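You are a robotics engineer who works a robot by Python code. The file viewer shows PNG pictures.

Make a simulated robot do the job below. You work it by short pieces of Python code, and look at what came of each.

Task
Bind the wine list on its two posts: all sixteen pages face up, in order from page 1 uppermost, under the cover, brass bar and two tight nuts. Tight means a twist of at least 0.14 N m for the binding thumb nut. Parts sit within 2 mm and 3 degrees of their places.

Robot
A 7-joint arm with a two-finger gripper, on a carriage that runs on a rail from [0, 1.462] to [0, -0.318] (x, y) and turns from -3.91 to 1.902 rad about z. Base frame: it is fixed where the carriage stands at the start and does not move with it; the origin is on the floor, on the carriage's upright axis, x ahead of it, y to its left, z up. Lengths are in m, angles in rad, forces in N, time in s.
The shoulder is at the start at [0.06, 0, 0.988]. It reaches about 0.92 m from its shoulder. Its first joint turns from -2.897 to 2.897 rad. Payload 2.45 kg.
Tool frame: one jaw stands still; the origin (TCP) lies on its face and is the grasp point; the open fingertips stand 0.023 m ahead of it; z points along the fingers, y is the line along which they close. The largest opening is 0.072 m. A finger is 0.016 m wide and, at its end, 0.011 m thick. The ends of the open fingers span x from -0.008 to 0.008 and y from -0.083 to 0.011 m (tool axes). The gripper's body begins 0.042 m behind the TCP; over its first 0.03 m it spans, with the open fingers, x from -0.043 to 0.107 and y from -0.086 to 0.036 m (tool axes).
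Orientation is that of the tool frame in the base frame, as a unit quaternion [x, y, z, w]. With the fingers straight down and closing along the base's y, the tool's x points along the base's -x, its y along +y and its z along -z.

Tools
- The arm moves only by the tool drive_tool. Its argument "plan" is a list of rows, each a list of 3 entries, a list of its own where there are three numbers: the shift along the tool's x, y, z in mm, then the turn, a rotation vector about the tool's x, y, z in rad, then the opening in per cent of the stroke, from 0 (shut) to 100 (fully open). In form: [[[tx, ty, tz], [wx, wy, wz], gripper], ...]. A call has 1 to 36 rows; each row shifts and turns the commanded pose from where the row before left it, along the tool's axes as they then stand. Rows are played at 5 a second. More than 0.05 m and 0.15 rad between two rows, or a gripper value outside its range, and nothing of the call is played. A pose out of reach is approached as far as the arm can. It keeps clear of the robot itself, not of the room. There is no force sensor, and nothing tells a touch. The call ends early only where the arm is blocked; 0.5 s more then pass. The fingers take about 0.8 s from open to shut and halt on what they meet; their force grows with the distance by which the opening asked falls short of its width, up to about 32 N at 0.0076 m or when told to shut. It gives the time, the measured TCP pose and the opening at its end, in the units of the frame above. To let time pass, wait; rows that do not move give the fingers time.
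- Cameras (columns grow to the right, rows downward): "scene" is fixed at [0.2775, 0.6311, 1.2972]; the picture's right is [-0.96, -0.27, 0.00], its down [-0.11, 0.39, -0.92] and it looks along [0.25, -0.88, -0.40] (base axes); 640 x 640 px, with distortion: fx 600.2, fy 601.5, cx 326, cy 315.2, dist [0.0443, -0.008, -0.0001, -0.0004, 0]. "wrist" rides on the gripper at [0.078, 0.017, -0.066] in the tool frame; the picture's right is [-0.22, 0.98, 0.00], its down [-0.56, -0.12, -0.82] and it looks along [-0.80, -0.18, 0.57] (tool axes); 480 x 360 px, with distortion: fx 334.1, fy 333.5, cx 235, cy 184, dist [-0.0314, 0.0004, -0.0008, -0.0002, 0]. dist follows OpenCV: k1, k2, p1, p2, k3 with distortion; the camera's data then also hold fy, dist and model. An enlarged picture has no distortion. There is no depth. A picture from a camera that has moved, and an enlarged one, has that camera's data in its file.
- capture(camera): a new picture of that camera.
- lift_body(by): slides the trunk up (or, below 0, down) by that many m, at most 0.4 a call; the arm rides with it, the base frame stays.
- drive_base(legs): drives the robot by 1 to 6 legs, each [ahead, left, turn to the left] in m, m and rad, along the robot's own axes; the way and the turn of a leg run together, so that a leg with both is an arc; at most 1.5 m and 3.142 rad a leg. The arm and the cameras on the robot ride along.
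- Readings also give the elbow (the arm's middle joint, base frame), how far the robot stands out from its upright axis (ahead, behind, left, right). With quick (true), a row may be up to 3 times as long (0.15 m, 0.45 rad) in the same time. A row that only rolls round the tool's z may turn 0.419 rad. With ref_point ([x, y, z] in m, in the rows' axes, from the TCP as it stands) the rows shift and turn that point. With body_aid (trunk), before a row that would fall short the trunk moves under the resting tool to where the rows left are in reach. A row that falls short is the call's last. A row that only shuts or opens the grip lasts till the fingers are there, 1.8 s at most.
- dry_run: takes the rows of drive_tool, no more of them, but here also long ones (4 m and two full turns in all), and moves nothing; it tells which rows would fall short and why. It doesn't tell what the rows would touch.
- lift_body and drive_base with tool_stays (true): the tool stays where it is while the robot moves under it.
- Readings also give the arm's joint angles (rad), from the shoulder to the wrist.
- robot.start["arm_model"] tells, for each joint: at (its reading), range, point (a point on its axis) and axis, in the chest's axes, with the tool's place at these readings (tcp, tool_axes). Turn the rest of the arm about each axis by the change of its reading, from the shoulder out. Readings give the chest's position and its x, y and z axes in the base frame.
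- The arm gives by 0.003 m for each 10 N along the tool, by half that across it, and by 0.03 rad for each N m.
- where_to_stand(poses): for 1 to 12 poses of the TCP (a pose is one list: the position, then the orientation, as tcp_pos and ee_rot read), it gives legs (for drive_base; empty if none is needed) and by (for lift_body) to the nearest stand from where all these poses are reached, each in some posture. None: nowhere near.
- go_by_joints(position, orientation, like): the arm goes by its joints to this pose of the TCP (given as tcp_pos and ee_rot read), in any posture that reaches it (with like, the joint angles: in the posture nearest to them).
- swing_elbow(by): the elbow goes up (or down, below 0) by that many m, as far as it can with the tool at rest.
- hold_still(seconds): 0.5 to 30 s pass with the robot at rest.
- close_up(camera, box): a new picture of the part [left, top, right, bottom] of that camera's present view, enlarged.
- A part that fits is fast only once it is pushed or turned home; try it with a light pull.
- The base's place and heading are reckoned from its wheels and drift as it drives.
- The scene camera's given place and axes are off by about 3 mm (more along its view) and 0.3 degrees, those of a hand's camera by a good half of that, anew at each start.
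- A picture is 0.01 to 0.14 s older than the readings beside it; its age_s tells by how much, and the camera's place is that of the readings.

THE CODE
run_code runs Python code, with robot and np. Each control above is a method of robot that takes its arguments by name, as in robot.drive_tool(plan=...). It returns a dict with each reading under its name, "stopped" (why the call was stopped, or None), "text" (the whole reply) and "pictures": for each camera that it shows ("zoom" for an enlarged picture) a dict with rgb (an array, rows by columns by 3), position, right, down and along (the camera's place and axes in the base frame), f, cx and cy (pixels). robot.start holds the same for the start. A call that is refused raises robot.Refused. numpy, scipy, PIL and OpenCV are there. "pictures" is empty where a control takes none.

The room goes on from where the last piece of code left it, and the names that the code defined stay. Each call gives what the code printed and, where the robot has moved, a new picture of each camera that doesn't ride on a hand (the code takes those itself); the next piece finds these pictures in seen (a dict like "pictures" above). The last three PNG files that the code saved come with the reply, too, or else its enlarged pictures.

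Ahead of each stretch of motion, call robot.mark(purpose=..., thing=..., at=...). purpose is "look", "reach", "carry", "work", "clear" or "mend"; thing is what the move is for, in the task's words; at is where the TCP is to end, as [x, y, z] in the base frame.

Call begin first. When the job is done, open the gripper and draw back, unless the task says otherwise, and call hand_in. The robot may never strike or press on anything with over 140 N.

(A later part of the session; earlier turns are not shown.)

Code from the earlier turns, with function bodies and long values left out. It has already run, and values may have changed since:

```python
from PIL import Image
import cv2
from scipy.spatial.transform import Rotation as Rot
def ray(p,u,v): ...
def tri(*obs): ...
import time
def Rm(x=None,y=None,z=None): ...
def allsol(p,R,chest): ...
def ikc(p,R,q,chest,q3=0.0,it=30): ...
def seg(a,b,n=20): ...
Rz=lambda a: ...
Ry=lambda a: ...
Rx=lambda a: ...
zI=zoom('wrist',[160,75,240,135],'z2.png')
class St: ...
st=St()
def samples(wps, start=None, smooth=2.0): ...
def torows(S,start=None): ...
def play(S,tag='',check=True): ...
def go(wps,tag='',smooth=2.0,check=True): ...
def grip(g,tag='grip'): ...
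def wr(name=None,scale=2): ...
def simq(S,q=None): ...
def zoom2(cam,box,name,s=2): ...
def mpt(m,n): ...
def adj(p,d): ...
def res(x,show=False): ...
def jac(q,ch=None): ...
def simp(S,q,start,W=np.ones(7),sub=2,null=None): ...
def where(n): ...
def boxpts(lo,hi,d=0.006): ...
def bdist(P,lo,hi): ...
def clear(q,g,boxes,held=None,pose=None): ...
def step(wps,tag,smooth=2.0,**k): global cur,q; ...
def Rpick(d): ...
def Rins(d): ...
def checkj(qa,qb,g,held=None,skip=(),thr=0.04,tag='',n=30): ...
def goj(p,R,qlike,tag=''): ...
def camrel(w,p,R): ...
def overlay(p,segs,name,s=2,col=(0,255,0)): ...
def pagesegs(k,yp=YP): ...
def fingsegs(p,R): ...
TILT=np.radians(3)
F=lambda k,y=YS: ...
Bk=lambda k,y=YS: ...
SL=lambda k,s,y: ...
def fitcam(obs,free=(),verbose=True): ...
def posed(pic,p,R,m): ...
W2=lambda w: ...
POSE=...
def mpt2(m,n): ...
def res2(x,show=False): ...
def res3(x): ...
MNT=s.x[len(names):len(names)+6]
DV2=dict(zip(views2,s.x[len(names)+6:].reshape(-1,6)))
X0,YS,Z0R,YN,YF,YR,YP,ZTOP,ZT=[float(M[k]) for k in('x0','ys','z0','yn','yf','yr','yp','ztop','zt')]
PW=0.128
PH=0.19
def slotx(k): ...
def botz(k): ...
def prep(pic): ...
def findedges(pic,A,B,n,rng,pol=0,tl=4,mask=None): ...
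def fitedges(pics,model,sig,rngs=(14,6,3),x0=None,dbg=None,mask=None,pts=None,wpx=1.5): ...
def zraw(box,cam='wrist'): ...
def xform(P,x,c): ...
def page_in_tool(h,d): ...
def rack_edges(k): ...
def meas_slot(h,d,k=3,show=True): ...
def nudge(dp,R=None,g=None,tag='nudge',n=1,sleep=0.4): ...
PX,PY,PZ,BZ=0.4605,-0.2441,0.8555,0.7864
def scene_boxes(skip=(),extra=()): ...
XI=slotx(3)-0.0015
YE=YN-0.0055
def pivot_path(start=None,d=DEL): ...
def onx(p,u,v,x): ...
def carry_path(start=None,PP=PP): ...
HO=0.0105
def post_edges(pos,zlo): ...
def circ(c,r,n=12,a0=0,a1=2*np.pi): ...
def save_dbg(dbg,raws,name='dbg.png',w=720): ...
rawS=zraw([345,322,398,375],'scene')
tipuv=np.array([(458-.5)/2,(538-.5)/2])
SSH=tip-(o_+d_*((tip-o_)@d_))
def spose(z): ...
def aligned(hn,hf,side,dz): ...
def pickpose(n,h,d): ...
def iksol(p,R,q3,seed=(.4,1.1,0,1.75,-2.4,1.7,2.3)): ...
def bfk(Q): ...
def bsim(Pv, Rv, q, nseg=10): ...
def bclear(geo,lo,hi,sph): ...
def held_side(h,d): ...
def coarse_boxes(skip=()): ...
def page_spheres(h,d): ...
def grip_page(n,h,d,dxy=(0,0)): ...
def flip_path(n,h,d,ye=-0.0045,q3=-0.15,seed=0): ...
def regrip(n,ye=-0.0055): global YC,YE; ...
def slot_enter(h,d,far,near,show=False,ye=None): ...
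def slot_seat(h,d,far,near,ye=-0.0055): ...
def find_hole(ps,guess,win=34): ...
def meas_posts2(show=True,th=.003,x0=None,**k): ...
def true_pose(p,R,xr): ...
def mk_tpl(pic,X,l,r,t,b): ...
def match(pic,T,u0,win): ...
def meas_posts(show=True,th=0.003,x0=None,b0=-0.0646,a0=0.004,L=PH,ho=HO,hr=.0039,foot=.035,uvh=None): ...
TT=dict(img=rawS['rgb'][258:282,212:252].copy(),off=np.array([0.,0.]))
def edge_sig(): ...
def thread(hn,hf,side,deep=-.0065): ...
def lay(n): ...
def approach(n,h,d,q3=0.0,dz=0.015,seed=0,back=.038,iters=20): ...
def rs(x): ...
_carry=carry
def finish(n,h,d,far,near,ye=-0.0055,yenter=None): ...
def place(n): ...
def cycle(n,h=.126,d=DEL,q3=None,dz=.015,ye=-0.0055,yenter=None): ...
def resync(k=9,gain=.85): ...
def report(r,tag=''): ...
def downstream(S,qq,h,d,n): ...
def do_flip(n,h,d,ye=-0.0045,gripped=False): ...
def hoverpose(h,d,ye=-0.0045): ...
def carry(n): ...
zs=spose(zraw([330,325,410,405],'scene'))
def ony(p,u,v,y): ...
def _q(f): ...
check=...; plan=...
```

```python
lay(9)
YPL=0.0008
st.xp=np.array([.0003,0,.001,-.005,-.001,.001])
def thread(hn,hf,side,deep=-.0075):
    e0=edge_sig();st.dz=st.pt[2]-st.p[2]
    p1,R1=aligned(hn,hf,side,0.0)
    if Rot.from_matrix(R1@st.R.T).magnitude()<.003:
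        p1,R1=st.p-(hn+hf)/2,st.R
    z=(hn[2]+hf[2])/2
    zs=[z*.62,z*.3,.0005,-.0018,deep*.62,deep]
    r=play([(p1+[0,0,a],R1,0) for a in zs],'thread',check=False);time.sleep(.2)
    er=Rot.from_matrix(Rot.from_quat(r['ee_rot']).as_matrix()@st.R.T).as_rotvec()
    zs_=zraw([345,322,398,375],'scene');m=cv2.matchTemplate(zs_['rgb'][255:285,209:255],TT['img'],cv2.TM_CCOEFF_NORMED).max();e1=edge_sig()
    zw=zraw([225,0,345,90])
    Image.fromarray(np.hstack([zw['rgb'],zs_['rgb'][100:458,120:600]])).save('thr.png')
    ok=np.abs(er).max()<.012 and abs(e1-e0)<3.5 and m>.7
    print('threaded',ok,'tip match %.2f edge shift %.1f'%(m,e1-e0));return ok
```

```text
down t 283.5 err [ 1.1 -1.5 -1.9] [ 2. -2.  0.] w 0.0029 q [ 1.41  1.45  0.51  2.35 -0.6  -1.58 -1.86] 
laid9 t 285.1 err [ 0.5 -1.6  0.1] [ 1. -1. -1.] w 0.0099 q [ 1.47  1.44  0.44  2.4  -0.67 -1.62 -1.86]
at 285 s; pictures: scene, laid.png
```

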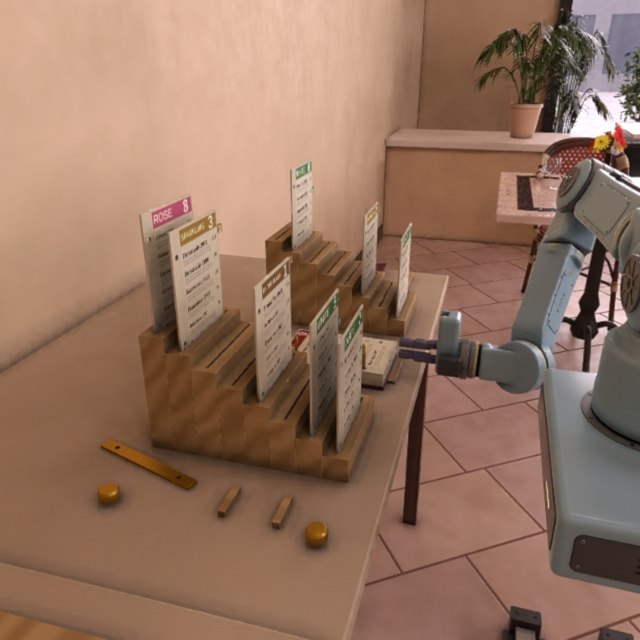

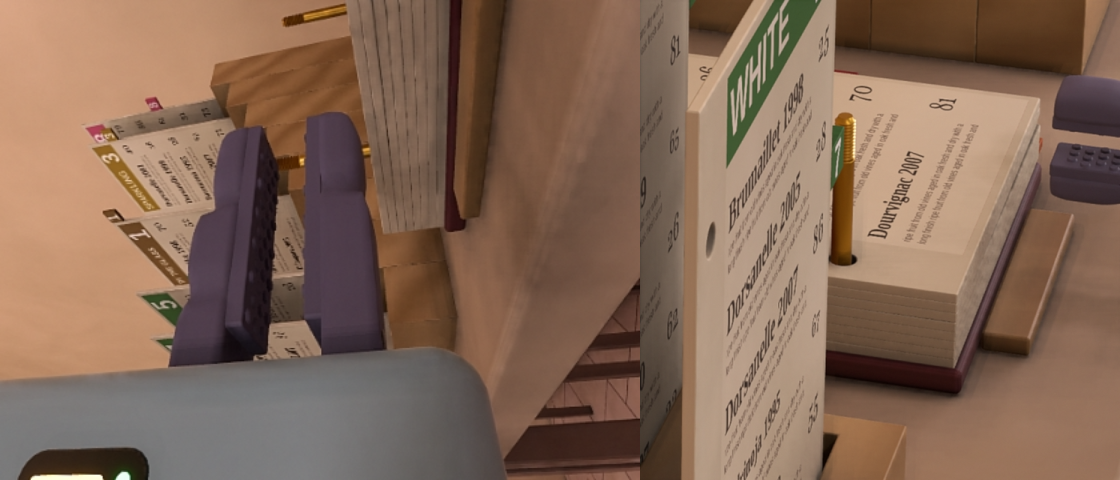

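```python
def brass(im):
    f=im.astype(np.float32);return cv2.GaussianBlur(np.clip(((f[...,0]-f[...,2])/(f[...,0]+f[...,2]+10)-.33)*5,0,1),(0,0),.8)
TB=brass(rawS['rgb'])[255:286,212:258]
def track_tip(show=False):
    global SSH
    z=zraw([345,322,398,375],'scene');b=brass(z['rgb']);m=cv2.matchTemplate(b[240:301,192:283],TB,cv2.TM_SQDIFF);j,i=np.unravel_index(m.argmin(),m.shape)
    f=lambda a,b,c:0.5*(a-c)/(a-2*b+c)
    du=192+i+f(*m[j,i-1:i+2])-212;dv=240+j+f(*m[j-1:j+2,i])-255
    Sx=adj(z,DV2['S']);o_,d_=ray(Sx,tipuv[0]+du,tipuv[1]+dv);tip=np.array([PX,PY,PZ])
    now=o_+d_*(PZ-(o_[2]+0.00023))/d_[2]
    SSH=tip-(o_+d_*((tip-o_)@d_));print('tip moved px',round(du,1),round(dv,1),'res',round(float(m.min()),1))
    if show:Image.fromarray(np.hstack([(brass(rawS['rgb'])[230:330,190:290]*255).astype(np.uint8),(b[230:330,190:290]*255).astype(np.uint8)])).resize((800,400)).save('tip.png')
    return du,dv
track_tip(True)
def place(n):
    track_tip();hn,hf,side=meas_posts();b=np.array([.00025,0,0]);hn,hf=hn-b,hf-b
    if not st.good or np.abs(np.r_[hn[:2],hf[:2]]).max()>.004: print('check needed');st.h=(hn,hf,side);return False
    if not thread(hn,hf,side): return False
    lay(n);return True
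```

```text
tip moved px 1.9 -0.1 res 24.1
at 285 s; pictures: tip.png
```

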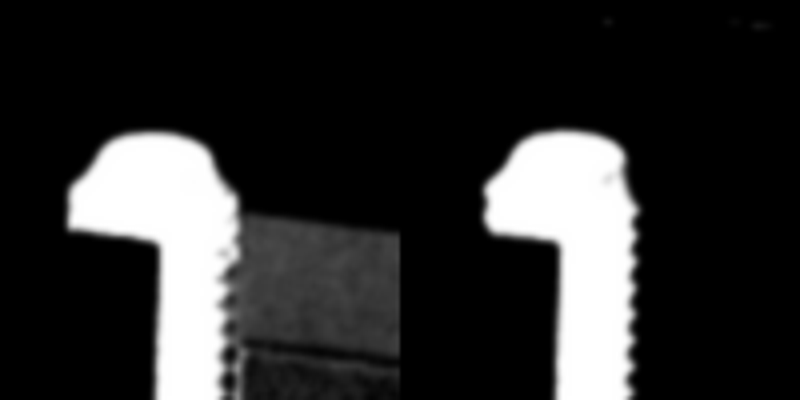

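```python
TB=brass(rawS['rgb'])[256:278,208:238]
def track_tip(show=False):
    global SSH
    z=zraw([345,322,398,375],'scene');b=brass(z['rgb']);m=cv2.matchTemplate(b[241:293,188:263],TB,cv2.TM_SQDIFF);j,i=np.unravel_index(m.argmin(),m.shape)
    f=lambda a,b,c:0.5*(a-c)/(a-2*b+c)
    du=188+i+f(*m[j,i-1:i+2])-208;dv=241+j+f(*m[j-1:j+2,i])-256
    Sx=adj(z,DV2['S']);o_,d_=ray(Sx,tipuv[0]+du,tipuv[1]+dv);tip=np.array([PX,PY,PZ])
    SSH=tip-(o_+d_*((tip-o_)@d_));print('tip moved px',round(du,1),round(dv,1),'res',round(float(m.min()),1))
    if show:Image.fromarray(np.hstack([(brass(rawS['rgb'])[230:330,190:290]*255).astype(np.uint8),(b[230:330,190:290]*255).astype(np.uint8)])).resize((800,400)).save('tip.png')
    return du,dv
track_tip()
st.hx=0.5462
resync(gain=.7);print(cycle(8,q3=-.3))
```

```text
tip moved px 3.2 -0.2 res 1.0
resync [ 1.3 -0.1 -0.6] [-0.7 -2.8  1.3]
prepick8 t 292.0 err [-0.6 -1.2 -1. ] [-5. -3.  1.] w 0.0199 q [-0.55  1.29 -0.32  0.74 -2.2   2.47  1.  ] 
grip8 t 293.5 err [ 0.6 -0.5 -0.2] [2. 0. 2.] w 0.0027 q [-0.49  1.22 -0.23  0.93 -2.2   2.39  1.2 ] 
hover8 t 301.1 err [ 0.2 -0.5 -0.5] [ 1.  1. -3.] w 0.0027 q [ 0.28  0.95 -0.15  1.75 -2.16  1.34 -0.79] 
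page [-0.5 -0.1 -0.2 -5.2 -4.4  0.8] {0: (10, -0.0, 0.1), 1: (16, -0.1, 0.1), 2: (17, 0.2, 0.3), 3: (14, -0.1, 0.1)}
rack [-1.5  1.2  0.6 -4.3 -4.1  1.7] {0: (50, 0.2, 0.3), 1: (6, -0.6, 0.0), 2: (5, -0.0, 0.2), 3: (8, 0.0, 0.1), 4: (9, 0.1, 0.1), 5: (11, 0.8, 0.0)}
far corner mm [ 0.02 -3.69  5.91] near [ 0.69 -3.93 13.72]
dip t 302.1 err [-1.4  0.1 -1.6] [ 1.  1. -3.] w 0.0027 q [ 0.28  0.97 -0.15  1.75 -2.16  1.34 -0.77] 
page [-0.3 -0.3  0.2 -6.1 -4.9  1.1] {0: (12, -0.1, 0.3), 1: (20, 0.0, 0.3), 2: (15, 0.5, 0.3), 3: (15, -0.2, 0.1)}
rack [-1.1  0.9  0.5 -5.2 -5.1  1.6] {0: (49, 0.3, 0.3), 1: (6, -0.6, 0.0), 2: (5, 0.0, 0.3), 3: (10, -0.1, 0.1), 4: (9, 0.1, 0.2), 5: (13, 0.7, 0.1)}
far corner mm [-0.1  -3.68 -3.44] near [ 0.69 -3.93  4.55]
entered True
seat t 303.8 err [0.2 1.1 0.2] [-1. -5. -1.] w 0.0027 q [ 0.25  1.07 -0.18  1.72 -2.2   1.4  -0.7 ] 
foot8 t 308.8 err [ 0.2 -2.1 -0.9] [-3.  3.  3.] w 0.0027 q [ 0.95  0.92  0.49  1.02 -0.85  1.53 -2.54] 
overposts8 t 313.7 err [ 1.  -0.9 -1.4] [-3.  1. -1.] w 0.0027 q [ 1.4   1.33  0.52  2.43 -0.53 -1.62 -1.82] 
tip moved px 3.7 -0.8 res 1.3
cam [-1.2  1.2  1.7  0.4 -0.  -0.7] [0.98, 0.98] 0.97 page [-3.1  0.6  0.3 -1.1 -9.4 -1.9] {(0, 0): (38, 0.1, 0.2), (0, 1): (23, 0.1, 0.2), (0, 2): (13, 0.1, 0.4), (1, 0): (10, 1.1, 0.2), (1, 1): (12, 0.4, 0.8), (1, 2): (9, -0.4, 0.5)}
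near hole mm [ 0.46  2.1  10.47] far hole [ 0.45  2.83 10.33] side dz 0.3 good True
thread t 315.3 err [-0.4 -0.6 -1.4] [-1. -6. -3.] w 0.0027 q [ 1.39  1.38  0.5   2.39 -0.55 -1.63 -1.82] 
threaded True tip match 0.82 edge shift -0.5
down t 316.6 err [ 1.  -1.3 -1.1] [-1. -2. -1.] w 0.0027 q [ 1.38  1.43  0.48  2.35 -0.58 -1.64 -1.81] 
laid8 t 318.0 err [ 1.  -1.   1.1] [-1. -2. -1.] w 0.0099 q [ 1.44  1.42  0.41  2.4  -0.64 -1.68 -1.82] 
True
at 318 s; pictures: scene, dbg2.png, thr.png, laid.png
```

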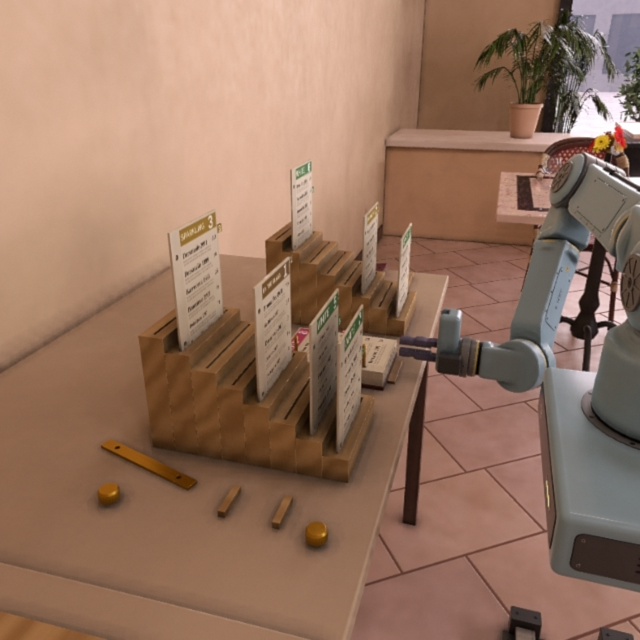

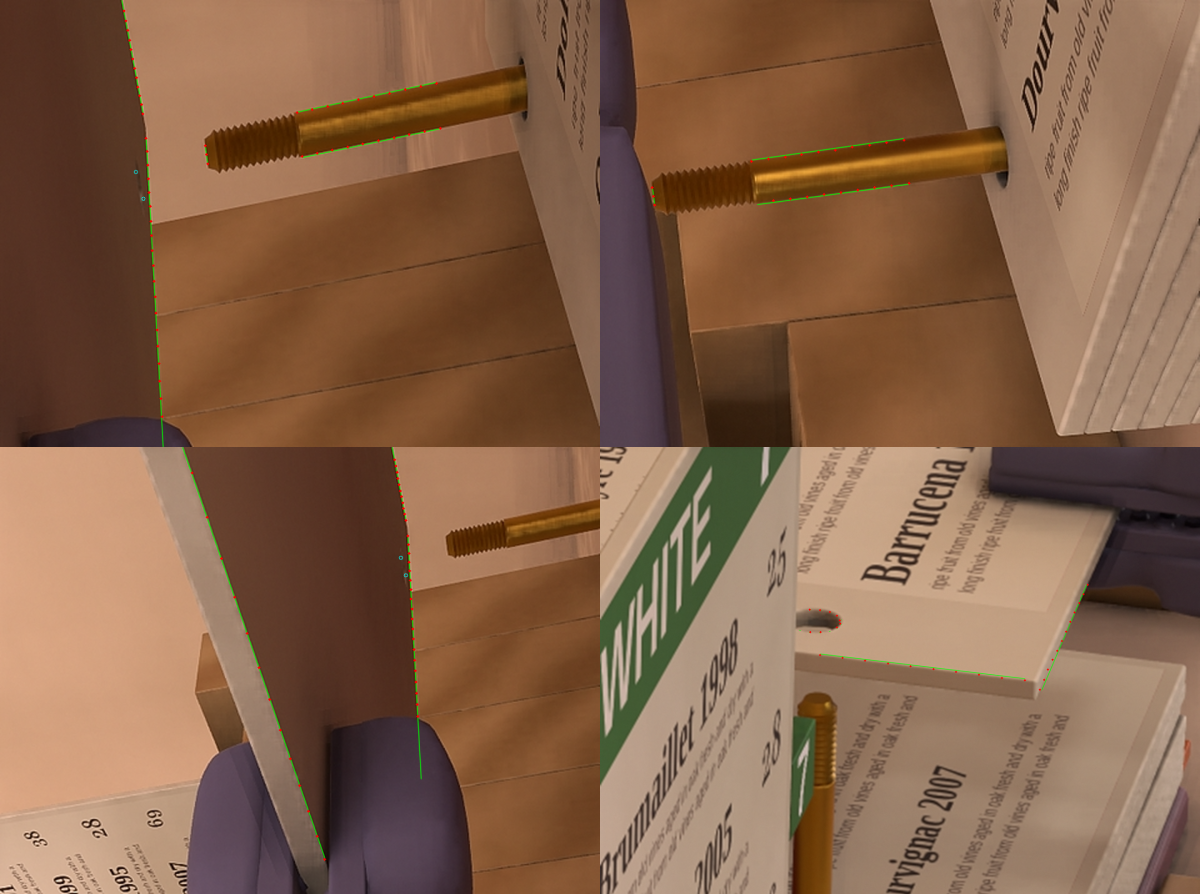

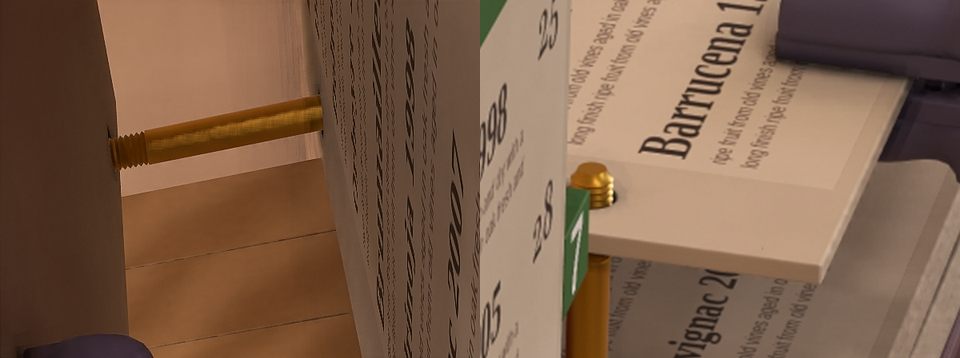

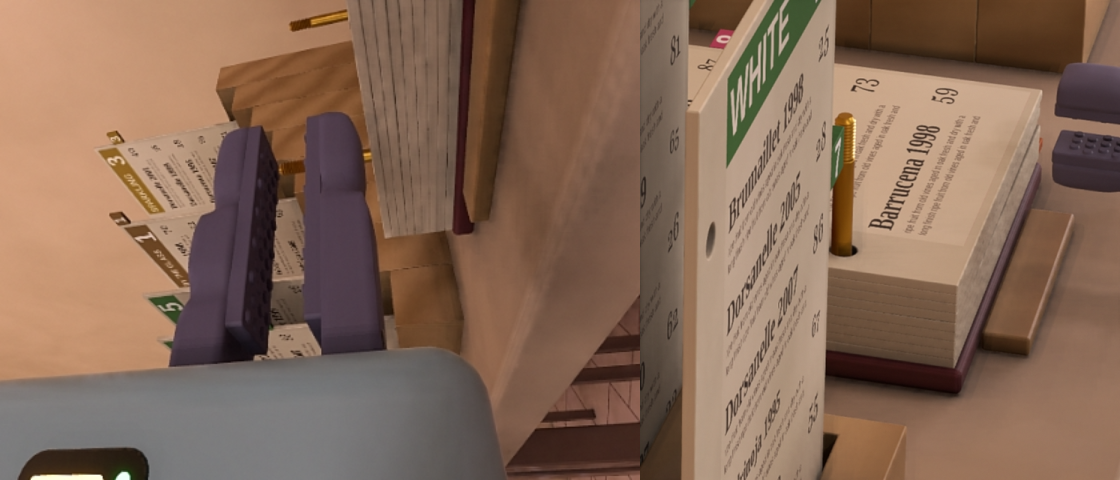

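```python
YPL=0.0015
pg,Rg=pickpose(7,.129,np.radians(4));ql=iksol(pg,Rg,0,(-.4,1.1,0,1.2,-2.2,2.2,1.4));print(ql.round(2),{k:(round(v[0]*1000),v[1]) for k,v in clear(ql,20,scene_boxes((7,))).items()})
resync(gain=.5);print(cycle(7,h=.129,d=np.radians(4),q3=0.0,dz=.03))
```

```text
[-0.62  1.08  0.    1.89 -1.72  2.16  2.25] {'fix': (19, 'p5'), 'mov': (47, 'p5'), 'body': (40, 'p5'), 'cam': (11, 'nutA'), 'ring': (67, 'nutA'), 'upper': (201, 'p5'), 'elbow': (194, 'p5'), 'fore': (60, 'nutA'), 'wrist': (46, 'nutA')}
resync [ 0.3 -0.6 -0.7] [-0.7 -0.9 -0.9]
prepick7 t 324.8 err [-0.2 -0.6  0.3] [-0. -2.  2.] w 0.0203 q [-0.69  1.03 -0.02  1.83 -1.75  2.26  2.1 ] 
grip7 t 326.9 err [-0.2 -1.4 -1.2] [-1. -5.  5.] w 0.0028 q [-0.6   1.08  0.02  1.89 -1.74  2.18  2.26] 
hover7 t 334.4 err [1.5 0.3 0.6] [-7. -3.  1.] w 0.0028 q [ 0.18  1.   -0.3   1.75 -2.13  1.31 -0.7 ] 
page [-0.4 -0.2  0.8 -5.7 -3.6  0.5] {0: (16, 0.0, 0.1), 1: (18, -0.1, 0.2), 2: (19, 0.3, 0.4), 3: (16, -0.2, 0.0)}
rack [-1.9  1.7 -0.8 -0.5 -2.9 -1.7] {0: (52, 0.1, 0.1), 1: (6, -0.4, 0.0), 2: (5, 0.3, 0.1), 3: (4, -0.3, 0.1), 4: (8, 0.2, 0.2), 5: (10, 0.5, 0.1)}
far corner mm [ 0.91 -5.49  7.77] near [ 1.2  -5.69 14.99]
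dip t 335.6 err [ 0.5 -1.5 -0.3] [-6. -4. -2.] w 0.0028 q [ 0.18  1.03 -0.29  1.74 -2.13  1.31 -0.68] 
page [ 0.  -0.   0.4 -4.7 -0.6  1. ] {0: (16, -0.0, 0.0), 1: (20, -0.1, 0.3), 2: (18, 0.5, 0.7), 3: (16, -0.1, 0.0)}
rack [-2.   0.6 -1.   0.7 -1.2 -0.8] {0: (50, 0.1, 0.0), 1: (6, -0.4, 0.0), 2: (5, 0.6, 0.3), 3: (1, -0.0, 0.0), 5: (11, 0.2, 0.0)}
far corner mm [ 0.41 -4.27 -2.27] near [ 0.67 -4.45  4.41]
entered True
seat t 337.1 err [ 1.  -1.   1.5] [  2. -10.   2.] w 0.0028 q [ 0.16  1.12 -0.31  1.71 -2.15  1.35 -0.63] 
foot7 t 342.0 err [0.6 0.9 0.6] [ 3. -3.  6.] w 0.0028 q [ 0.91  0.9   0.41  1.02 -0.77  1.52 -2.57] 
overposts7 t 346.9 err [ 1.   0.4 -0.1] [-0. -2.  6.] w 0.0028 q [ 1.47  1.38  0.6   2.43 -0.58 -1.5  -1.91] 
tip moved px 3.7 -0.8 res 1.3
cam [-1.5  0.8  0.4  0.2  1.6 -2. ] [0.99, 0.98] 0.98 page [ 0.6  0.7  1.4 -1.6 -1.   0.5] {(0, 0): (42, 0.0, 0.2), (0, 1): (15, 0.0, 0.1), (0, 2): (12, 0.0, 0.2), (1, 0): (10, 0.8, 0.0), (1, 1): (12, 0.5, 0.3), (1, 2): (15, -0.2, 0.4)}
near hole mm [ 2.18 -1.44 11.92] far hole [ 2.18 -1.57 11.92] side dz -0.0 good True
thread t 348.4 err [ 1.6 -1.  -0.6] [-0. -2.  6.] w 0.0028 q [ 1.46  1.42  0.57  2.4  -0.61 -1.52 -1.92] 
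threaded True tip match 0.82 edge shift 0.0
down t 349.5 err [-0.9  0.4  0.2] [0. 0. 4.] w 0.0028 q [ 1.45  1.46  0.54  2.36 -0.63 -1.52 -1.91] 
laid7 t 351.2 err [ 0.7 -0.5 -0.5] [ 0. -0.  4.] w 0.0098 q [ 1.51  1.46  0.47  2.41 -0.7  -1.56 -1.91] 
True
at 351 s; pictures: scene, dbg2.png, thr.png, laid.png
```

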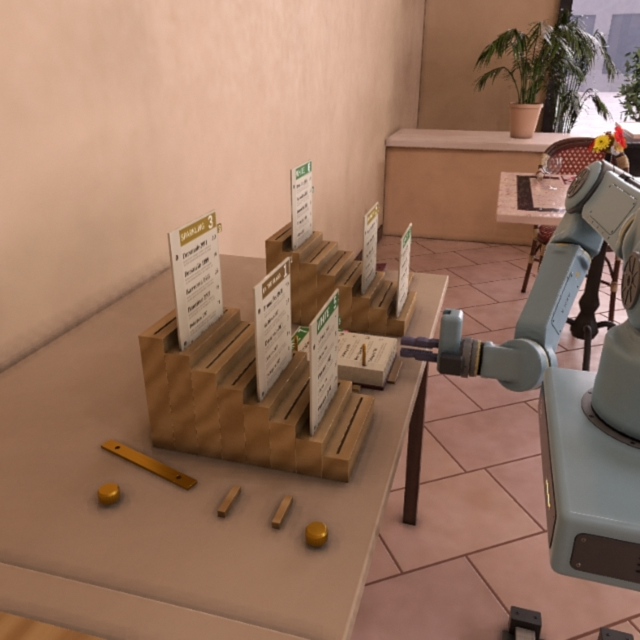

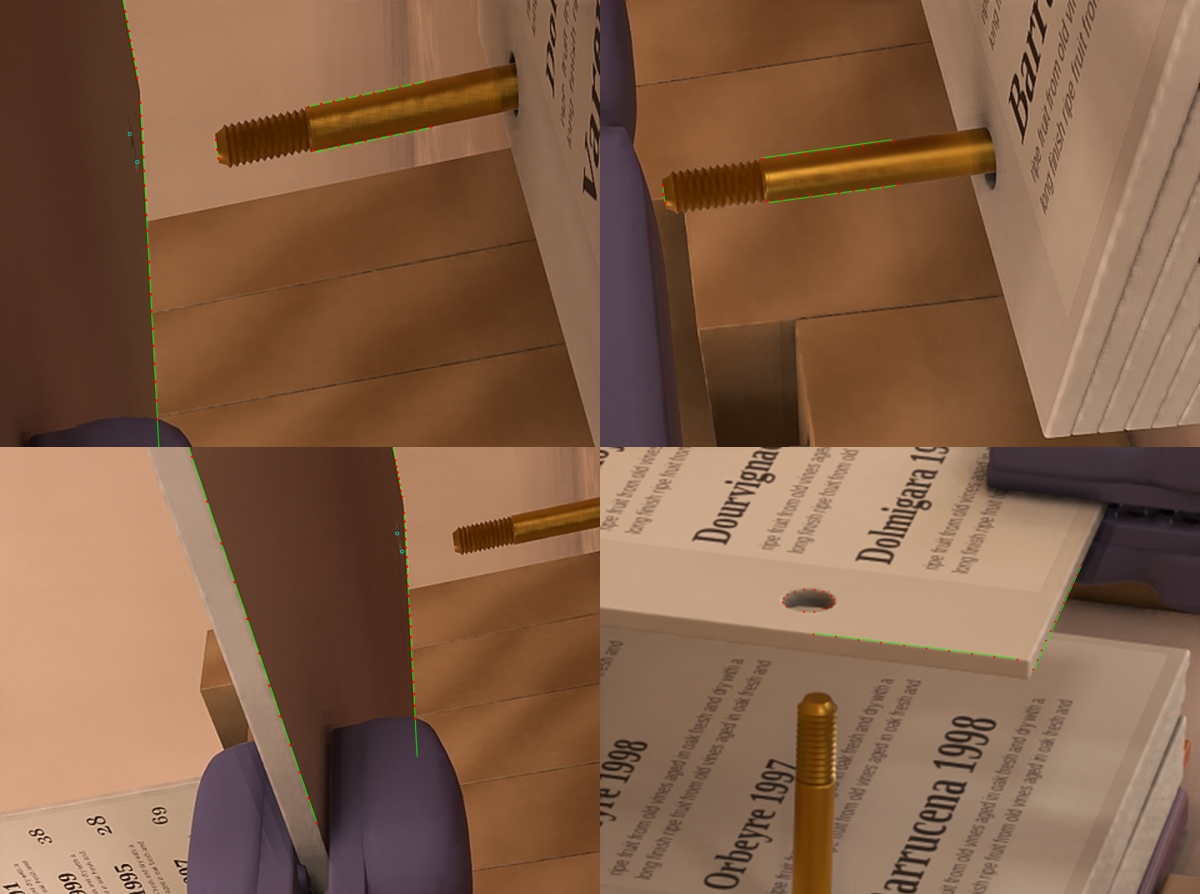

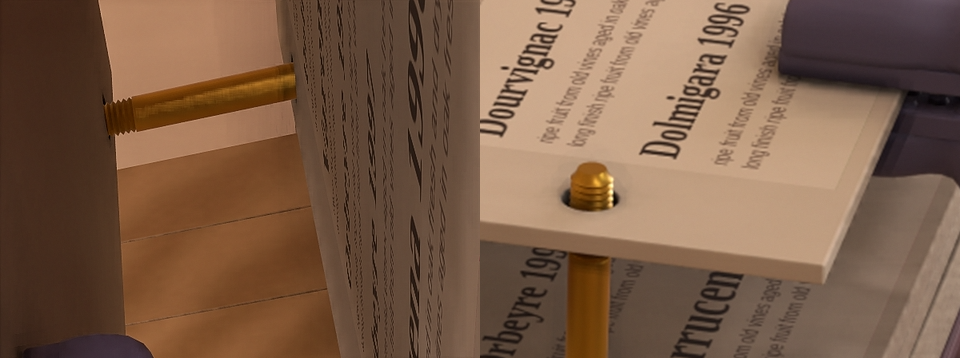

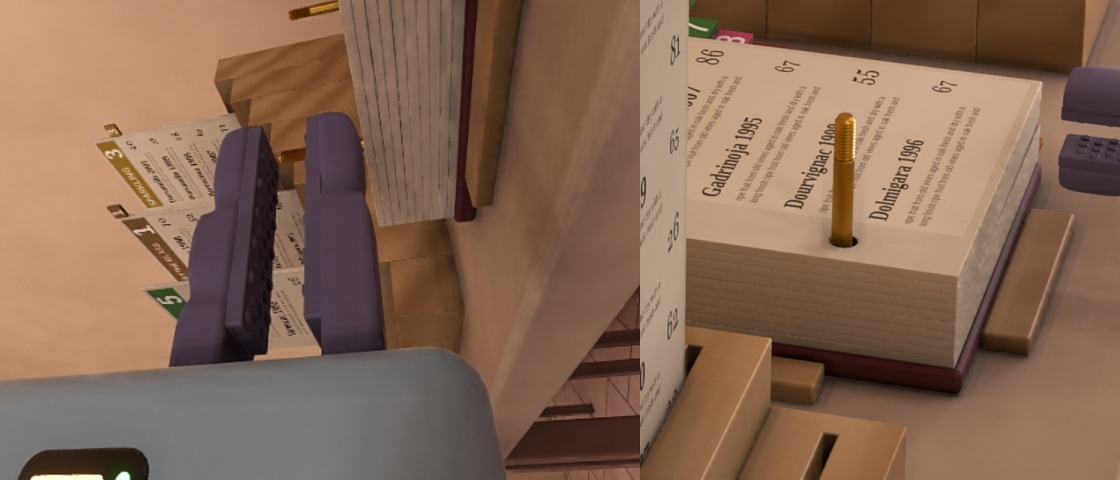

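```python
st.px=0.4203
resync(gain=.5);print(cycle(6))
```

```text
resync [ 0.7 -0.4  0. ] [-1.1 -3.2  3.4]
prepick6 t 357.9 err [ 0.4  0.7 -0.6] [-3. -2.  6.] w 0.02 q [ 0.24  1.04 -0.    1.33 -2.42  1.82  1.84] 
grip6 t 359.5 err [ 0.9  1.1 -1.2] [-3. -1. -3.] w 0.0033 q [ 0.3   1.08 -0.01  1.29 -2.43  1.76  1.87] 
hover6 t 366.8 err [ 0.6 -2.   1.1] [-3. -5. -1.] w 0.003 q [ 0.29  0.95 -0.14  1.76 -2.17  1.35 -0.78] 
page [ 0.4  0.1  1.  -4.4  0.6  2. ] {0: (10, -0.2, 0.1), 1: (18, -0.0, 0.1), 2: (17, -0.0, 0.3), 3: (16, -0.1, 0.1)}
rack [-1.2  2.  -0.1 -2.  -3.5  0.2] {0: (50, 0.2, 0.2), 1: (6, -0.4, 0.1), 2: (5, -0.0, 0.4), 3: (6, -0.1, 0.0), 4: (9, 0.2, 0.1), 5: (11, 0.6, 0.0)}
far corner mm [-0.07 -6.25  8.17] near [ 0.31 -6.44 15.05]
dip t 367.9 err [ 1.4 -0.3 -1.2] [-3. -3.  1.] w 0.003 q [ 0.29  0.98 -0.14  1.74 -2.17  1.35 -0.77] 
page [ 0.5 -0.1  1.3 -6.5 -0.6  0.3] {0: (10, -0.1, 0.0), 1: (20, -0.0, 0.3), 2: (18, 0.2, 0.8), 3: (15, -0.2, 0.1)}
rack [-1.8  1.4 -0.3 -1.3 -3.2  2.7] {0: (50, 0.2, 0.2), 1: (6, -0.4, 0.0), 2: (5, 0.1, 0.3), 3: (10, -0.2, 0.2), 4: (8, 0.3, 0.1), 5: (12, 0.4, 0.0)}
far corner mm [ 0.39 -6.02 -3.39] near [ 1.33 -6.21  3.55]
entered True
seat t 369.4 err [ 0.1 -2.6 -0.8] [-2. -4.  2.] w 0.003 q [ 0.26  1.07 -0.17  1.72 -2.21  1.41 -0.7 ] 
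foot6 t 374.4 err [ 0.  -0.6  0.6] [-4. -1.  0.] w 0.003 q [ 0.96  0.92  0.51  1.03 -0.87  1.53 -2.52] 
overposts6 t 379.3 err [ 1.2  1.1 -0.1] [ 2. -2.  0.] w 0.003 q [ 1.39  1.33  0.51  2.42 -0.53 -1.63 -1.8 ] 
tip moved px 3.7 -0.8 res 1.1
cam [-1.5  1.1  1.2  0.3  1.2 -1.2] [0.98, 0.97] 0.99 page [-2.7  0.7  0.7 -1.6 -3.3  0.4] {(0, 0): (39, 0.0, 0.2), (0, 1): (21, 0.0, 0.1), (0, 2): (13, 0.1, 0.2), (1, 0): (10, 0.7, 0.0), (1, 1): (11, 0.5, 0.4), (1, 2): (16, -0.4, 0.4)}
near hole mm [ 1.    1.6  11.12] far hole [ 1.    1.66 11.07] side dz -0.0 good True
thread t 380.8 err [ 1.  -0.6  0.4] [ 4. -0.  0.] w 0.003 q [ 1.38  1.38  0.49  2.39 -0.56 -1.64 -1.8 ] 
threaded True tip match 0.83 edge shift -1.0
down t 381.9 err [ 1.5 -0.1 -1. ] [ 2. -0.  2.] w 0.003 q [ 1.37  1.41  0.47  2.35 -0.57 -1.64 -1.8 ] 
laid6 t 383.3 err [ 3.4 -0.1 -1.4] [-8.  0.  0.] w 0.0101 q [ 1.42  1.41  0.4   2.4  -0.64 -1.69 -1.81] 
True
at 383 s; pictures: scene, dbg2.png, thr.png, laid.png
```

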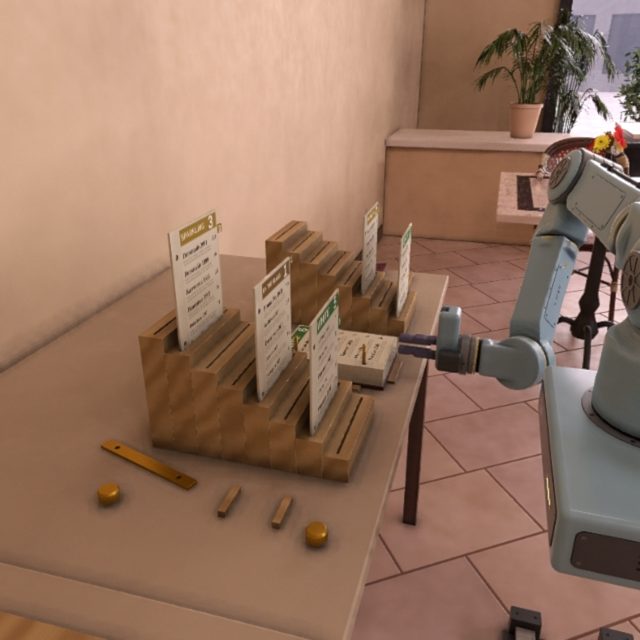

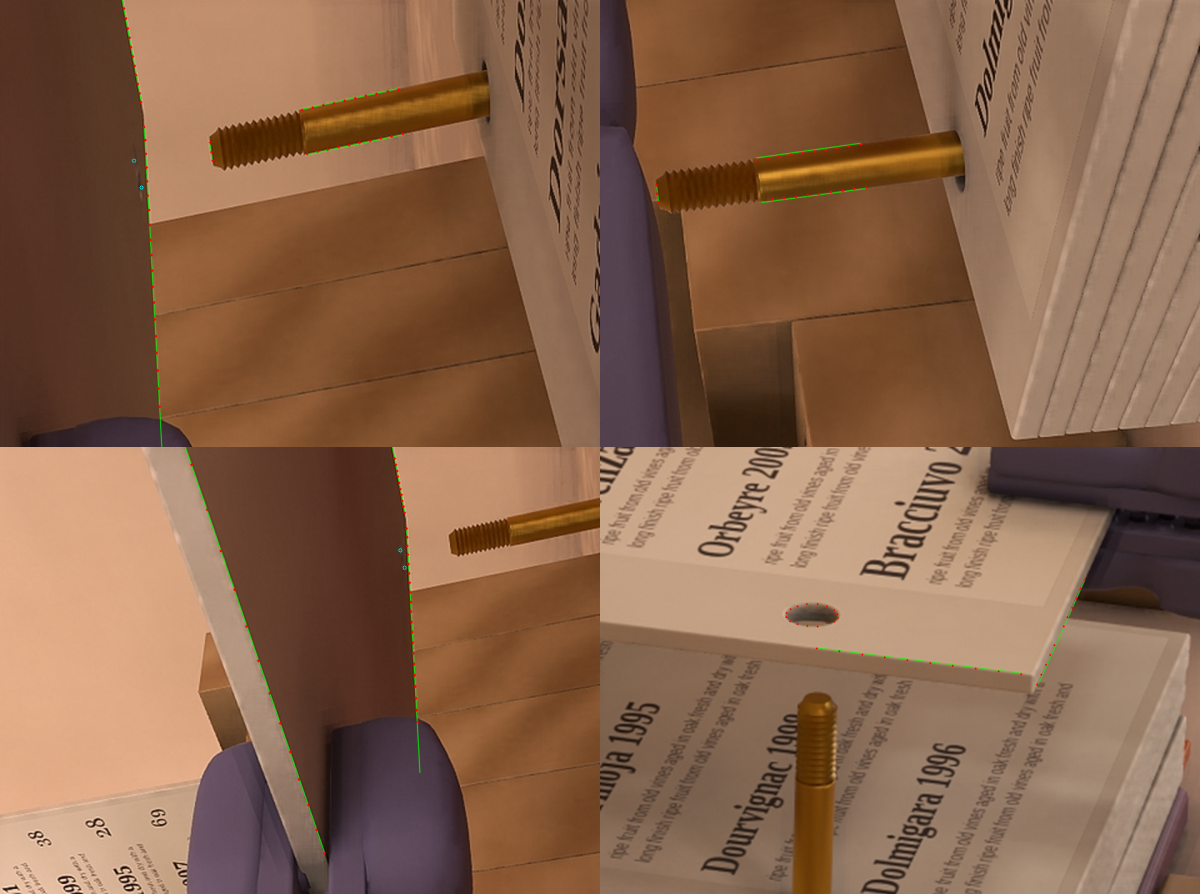

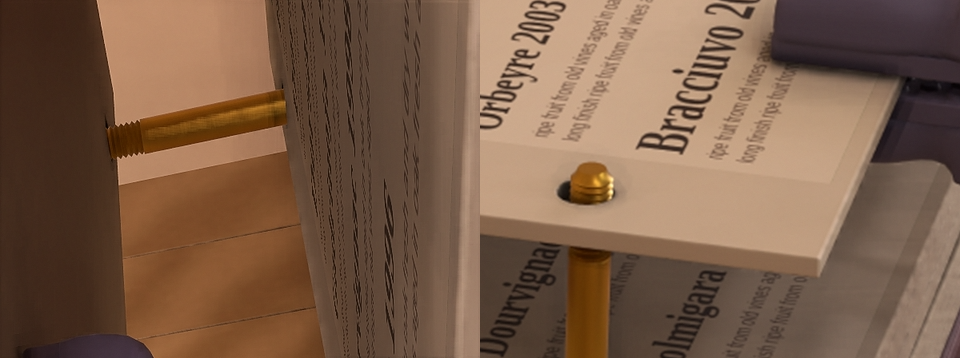

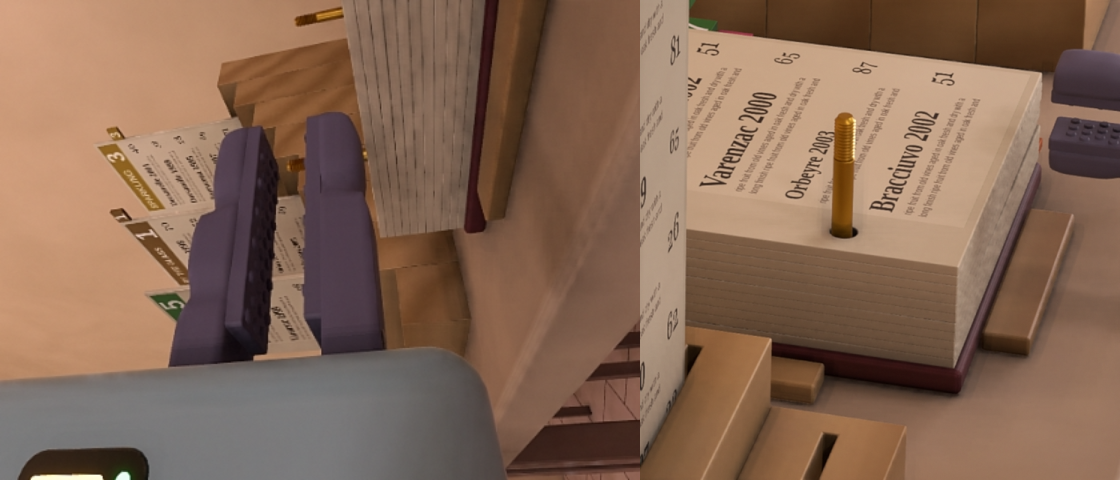

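```python
zIa=adj(posed(zI,*POSE['W1'],MNT),DV2['W1']);x_=slotx(0)-.0015
c=onx(zIa,272,255,x_);print('corner',c)
for u,v in((227,142),(228,171),(279,134),(276,163)):print(onx(zIa,u,v,x_)-c)
TABW=0.015
def tabrange(n): return (n-1)*PH/16,n*PH/16
def meas_slot(h,d,k=3,show=True):
    raw=[zraw([190,0,350,120]),zraw([130,0,290,120]),zraw([270,170,430,290]),zraw([230,90,390,210])]
    o,u,v=page_in_tool(h,d);ny=np.array([0,-1.,0]);t0,t1=tabrange(st.n)
    pt=[posed(z,np.zeros(3),np.eye(3),MNT) for z in raw]
    def pm(x):
        T=lambda P:xform(P,x,np.zeros(3));hh=PH-h
        E=[(T(o+(PW-.003+(TABW if st.n==1 else 0))*v),T(o+(PW-.022)*v),10,0),
           (T(o+(hh+.013)*u),T(o+(hh+.05)*u),14,0),(T(o+(hh+.015)*u+.003*ny),T(o+(hh+.05)*u+.003*ny),14,0)]
        for a,b in((.003,min(t0-.002,.06)),(t1+.014,.06)):
            if b-a>.005:E.append((T(o+PW*v+a*u),T(o+PW*v+b*u),max(4,int((b-a)/.003)),0))
        if t1<.05:E.append((T(o+(PW+TABW)*v+(t0+.002)*u),T(o+(PW+TABW)*v+(t1-.002)*u),4,0))
        return E
    dbg={} if show else None
    xp,ip,sp=fitedges(pt[:2],pm,[.002,.0004,.002,.01,.01,.01],x0=st.xp,dbg=dbg,rngs=(11,5,3))
    pw=[posed(z,st.p,st.R,MNT) for z in raw];E0=rack_edges(k)
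    rm=lambda x:[(xform(e[0],x,st.p),xform(e[1],x,st.p),e[2],e[3]) for e in E0]
    xr,ir,sr=fitedges([pw[0],pw[2],pw[3]],rm,[.0015,.0015,.001,.003,.003,.004],dbg=dbg)
    Rr=Rot.from_rotvec(xr[3:]).as_matrix()
    torack=lambda P:(st.R@xform(P,xp,np.zeros(3))-xr[:3])@Rr+st.p
    far=torack(o+PW*v+.0015*ny);near=torack(o+.0015*ny);ref=np.array([slotx(k),0,Z0R+.02*k])
    far=far-ref-[0,YN-PW,0];near=near-ref-[0,YN,0]
    if show:
        print('page',(xp*1000).round(1),ip,'rack',(xr*1000).round(1))
        ims=[dbg[id(z['rgb'])] for z in raw];Image.fromarray(np.vstack([np.hstack(ims[1::-1]),np.hstack(ims[:1:-1])])).resize((1440,1074),Image.LANCZOS).save('dbg.png')
    print('far corner mm',(far*1000).round(2),'near',(near*1000).round(2))
    st.xp_last=xp
    return far,near
st.n=5;st.xp=np.array([0,0,.0008,-.005,-.002,.001])
resync(gain=.5);print(cycle(5,h=.126,d=np.radians(6),q3=0.0,dz=.02))
```

```text
corner [ 0.4389 -0.5871  0.9759]
[ 0.     -0.0152 -0.0468]
[ 0.     -0.0141 -0.035 ]
[ 0.     -0.0004 -0.0462]
[ 0.     -0.0007 -0.0348]
resync [ 1.1 -0.4 -0.4] [-1.7 -1.9  0. ]
prepick5 t 389.9 err [ 1.   0.2 -1.2] [-2. -5. -1.] w 0.02 q [-0.64  1.07 -0.02  1.71 -1.9   2.39  1.93] 
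grip5 t 391.8 err [-2.2 -0.6 -0. ] [-0. -7. -1.] w 0.0028 q [-0.54  1.08  0.05  1.8  -1.92  2.34  2.08] 
hover5 t 399.3 err [-0.2  0.1 -1.6] [ 2. -5. -1.] w 0.0028 q [ 0.23  0.97 -0.22  1.75 -2.14  1.32 -0.74] 
page [-0.1 -0.1  0.7 -5.3 -2.8  1.5] {0: (12, -0.2, 0.3), 1: (17, -0.1, 0.5), 2: (16, -0.1, 0.0), 3: (19, -0.0, 0.1)} rack [-2.1  1.4  1.5 -5.  -2.8  1.2]
far corner mm [ 0.69 -4.86  5.25] near [ 1.31 -5.09 12.95]
dip t 400.6 err [-0.7  0.3 -0.1] [-9. -8. -1.] w 0.0028 q [ 0.22  0.99 -0.23  1.75 -2.15  1.33 -0.72] 
page [ 0.3 -0.3  1.3 -4.9 -2.3  0.9] {0: (20, 0.0, 0.2), 1: (17, 0.4, 0.3), 2: (17, -0.2, 0.1), 3: (17, -0.1, 0.2)} rack [-1.1  1.6 -0.7  0.5 -2.4  0.6]
far corner mm [-0.31 -6.08 -0.23] near [ 0.17 -6.27  6.7 ]
entered False
False
at 401 s; pictures: scene, dbg.png
```

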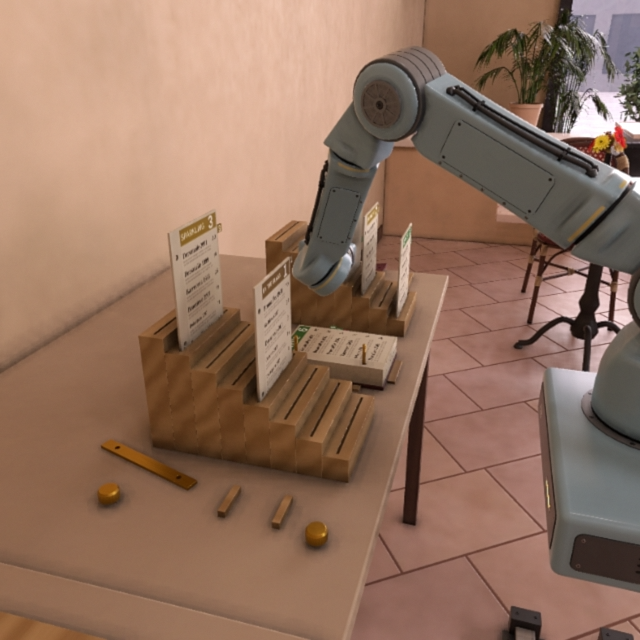

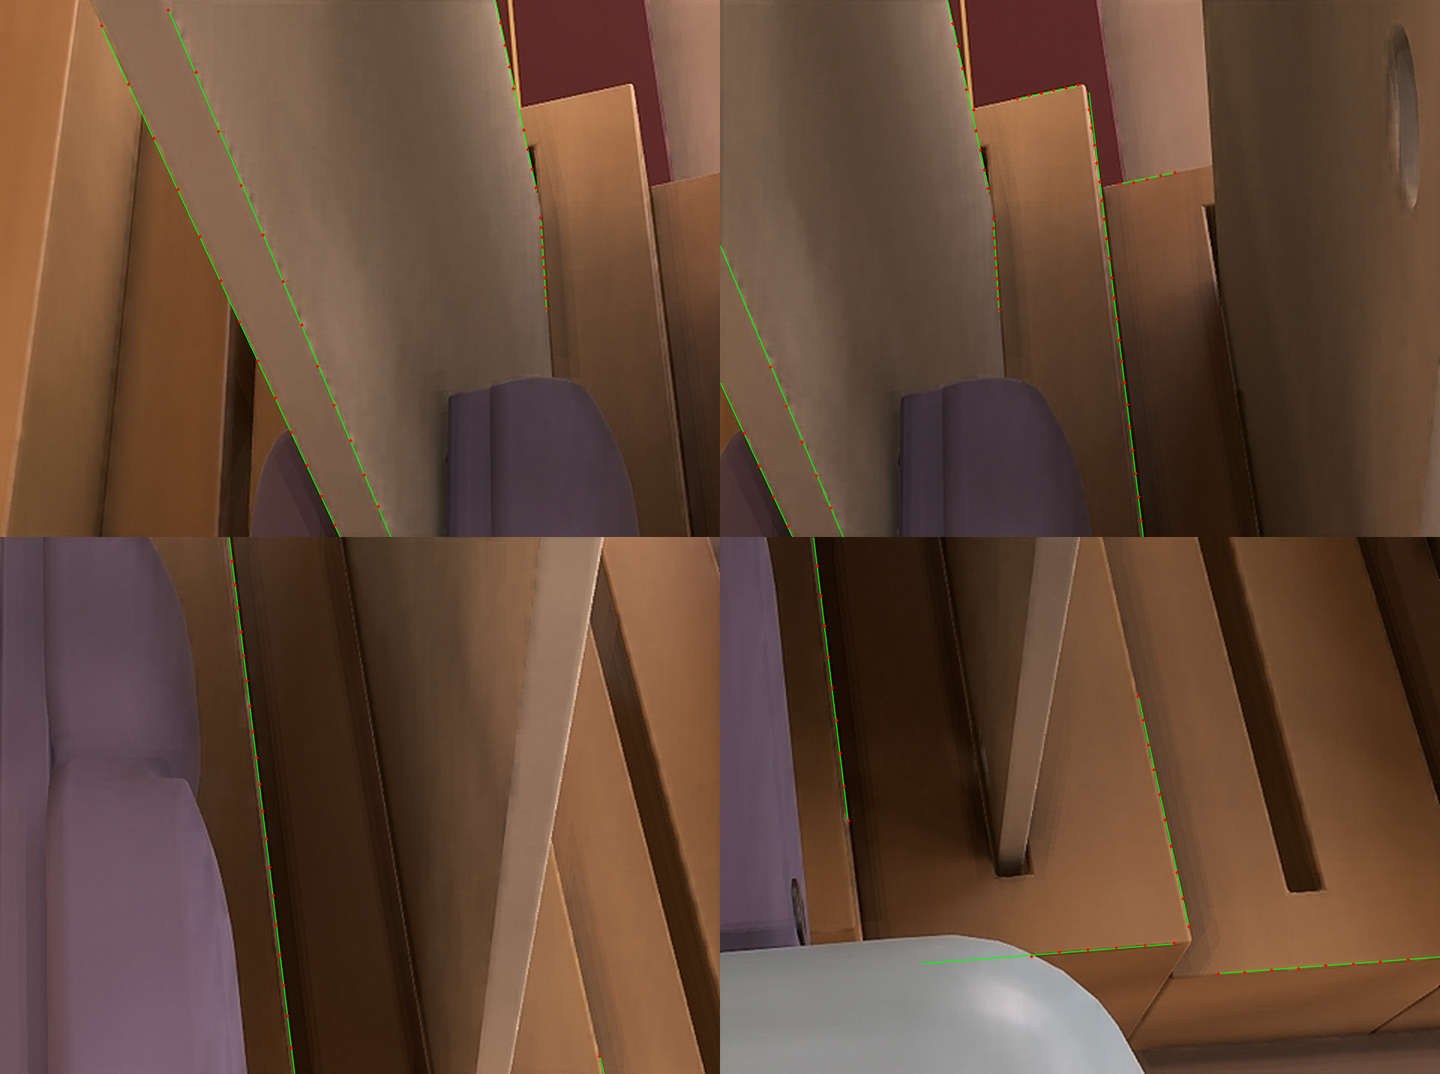

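```python
def relift(n,h,d,dx):
    robot.mark(purpose='mend',thing='page %d'%n,at=[XI,YE,botz(3)+PH-h]);p0=st.p.copy()
    play([(p0+[0,0,.005],st.R,0),(p0+[dx,0,.009],st.R,0),(p0+[dx,0,.0072],st.R,0),(p0+[dx,0,.0055],st.R,0)],'lift',check=False);time.sleep(.3)
    robot.mark(purpose='carry',thing='page %d'%n,at=[XI,YE,botz(3)+PH-h])
    return meas_slot(h,d)
XT=0.00035
h=.126;d=np.radians(6)
far,near=relift(5,h,d,.0005)
if abs(far[0]-XT)<.0008: print(finish(5,h,d,far,near))
```

```text
lift t 401.8 err [ 0.1 -0.3 -1.1] [ 2. -5. -1.] w 0.0028 q [ 0.23  0.98 -0.23  1.75 -2.14  1.31 -0.74] 
page [-0.2 -0.1  0.9 -4.9 -3.2  1.2] {0: (14, -0.2, 0.3), 1: (18, 0.2, 0.5), 2: (16, -0.2, 0.1), 3: (20, -0.1, 0.1)} rack [-1.8  1.5  0.6 -4.6 -3.4  1.2]
far corner mm [ 0.54 -5.12  2.79] near [ 1.11 -5.36 10.49]
dip t 403.1 err [-0.1 -0.5 -0.1] [ 4. -5.  1.] w 0.0028 q [ 0.23  0.99 -0.23  1.75 -2.14  1.31 -0.73] 
page [ 0.4 -0.2  1.  -6.1 -1.1  0.8] {0: (20, -0.0, 0.2), 1: (16, 0.5, 0.5), 2: (16, -0.2, 0.1), 3: (18, -0.1, 0.1)} rack [-1.7  1.   0.4 -5.2 -4.   0.9]
far corner mm [ 0.24 -5.   -2.43] near [ 0.91 -5.22  5.07]
entered True
seat t 404.7 err [ 0.4 -0.2 -0.9] [-1. -2. -0.] w 0.0028 q [ 0.2   1.09 -0.26  1.72 -2.17  1.37 -0.67] 
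foot5 t 409.7 err [ 0.   0.9 -0.7] [ 3. -3.  0.] w 0.0028 q [ 0.93  0.91  0.46  1.03 -0.81  1.52 -2.54] 
overposts5 t 414.7 err [ 0.7 -1.  -2.2] [-0. -2. -2.] w 0.0028 q [ 1.43  1.35  0.56  2.43 -0.55 -1.57 -1.86] 
tip moved px 3.4 -0.6 res 1.4
cam [-1.1  1.1  1.8  0.3  1.5 -0.8] [0.98, 0.97] 1.0 page [-2.9  0.8 -0.5 -1.3  4.1  1.6] {(0, 0): (39, 0.0, 0.2), (0, 1): (20, -0.0, 0.1), (0, 2): (13, -0.0, 0.2), (1, 0): (10, 0.8, 0.1), (1, 1): (12, 0.6, 0.2), (1, 2): (16, -0.2, 0.3)}
near hole mm [-0.17  1.58 10.51] far hole [-0.18  0.7  10.53] side dz -0.2 good True
thread t 416.2 err [ 1.8 -1.4 -2. ] [ 3. -0.  3.] w 0.0028 q [ 1.42  1.38  0.53  2.39 -0.59 -1.57 -1.84] 
threaded True tip match 0.84 edge shift 0.0
down t 417.1 err [ 1.4 -0.6 -1.3] [ 1. -0.  1.] w 0.0028 q [ 1.41  1.41  0.51  2.36 -0.6  -1.58 -1.84] 
laid5 t 418.6 err [ 0.6 -1.  -1.5] [ 1.  2. -1.] w 0.0102 q [ 1.47  1.41  0.44  2.42 -0.67 -1.61 -1.84] 
True
at 419 s; pictures: scene, dbg2.png, thr.png, laid.png
```

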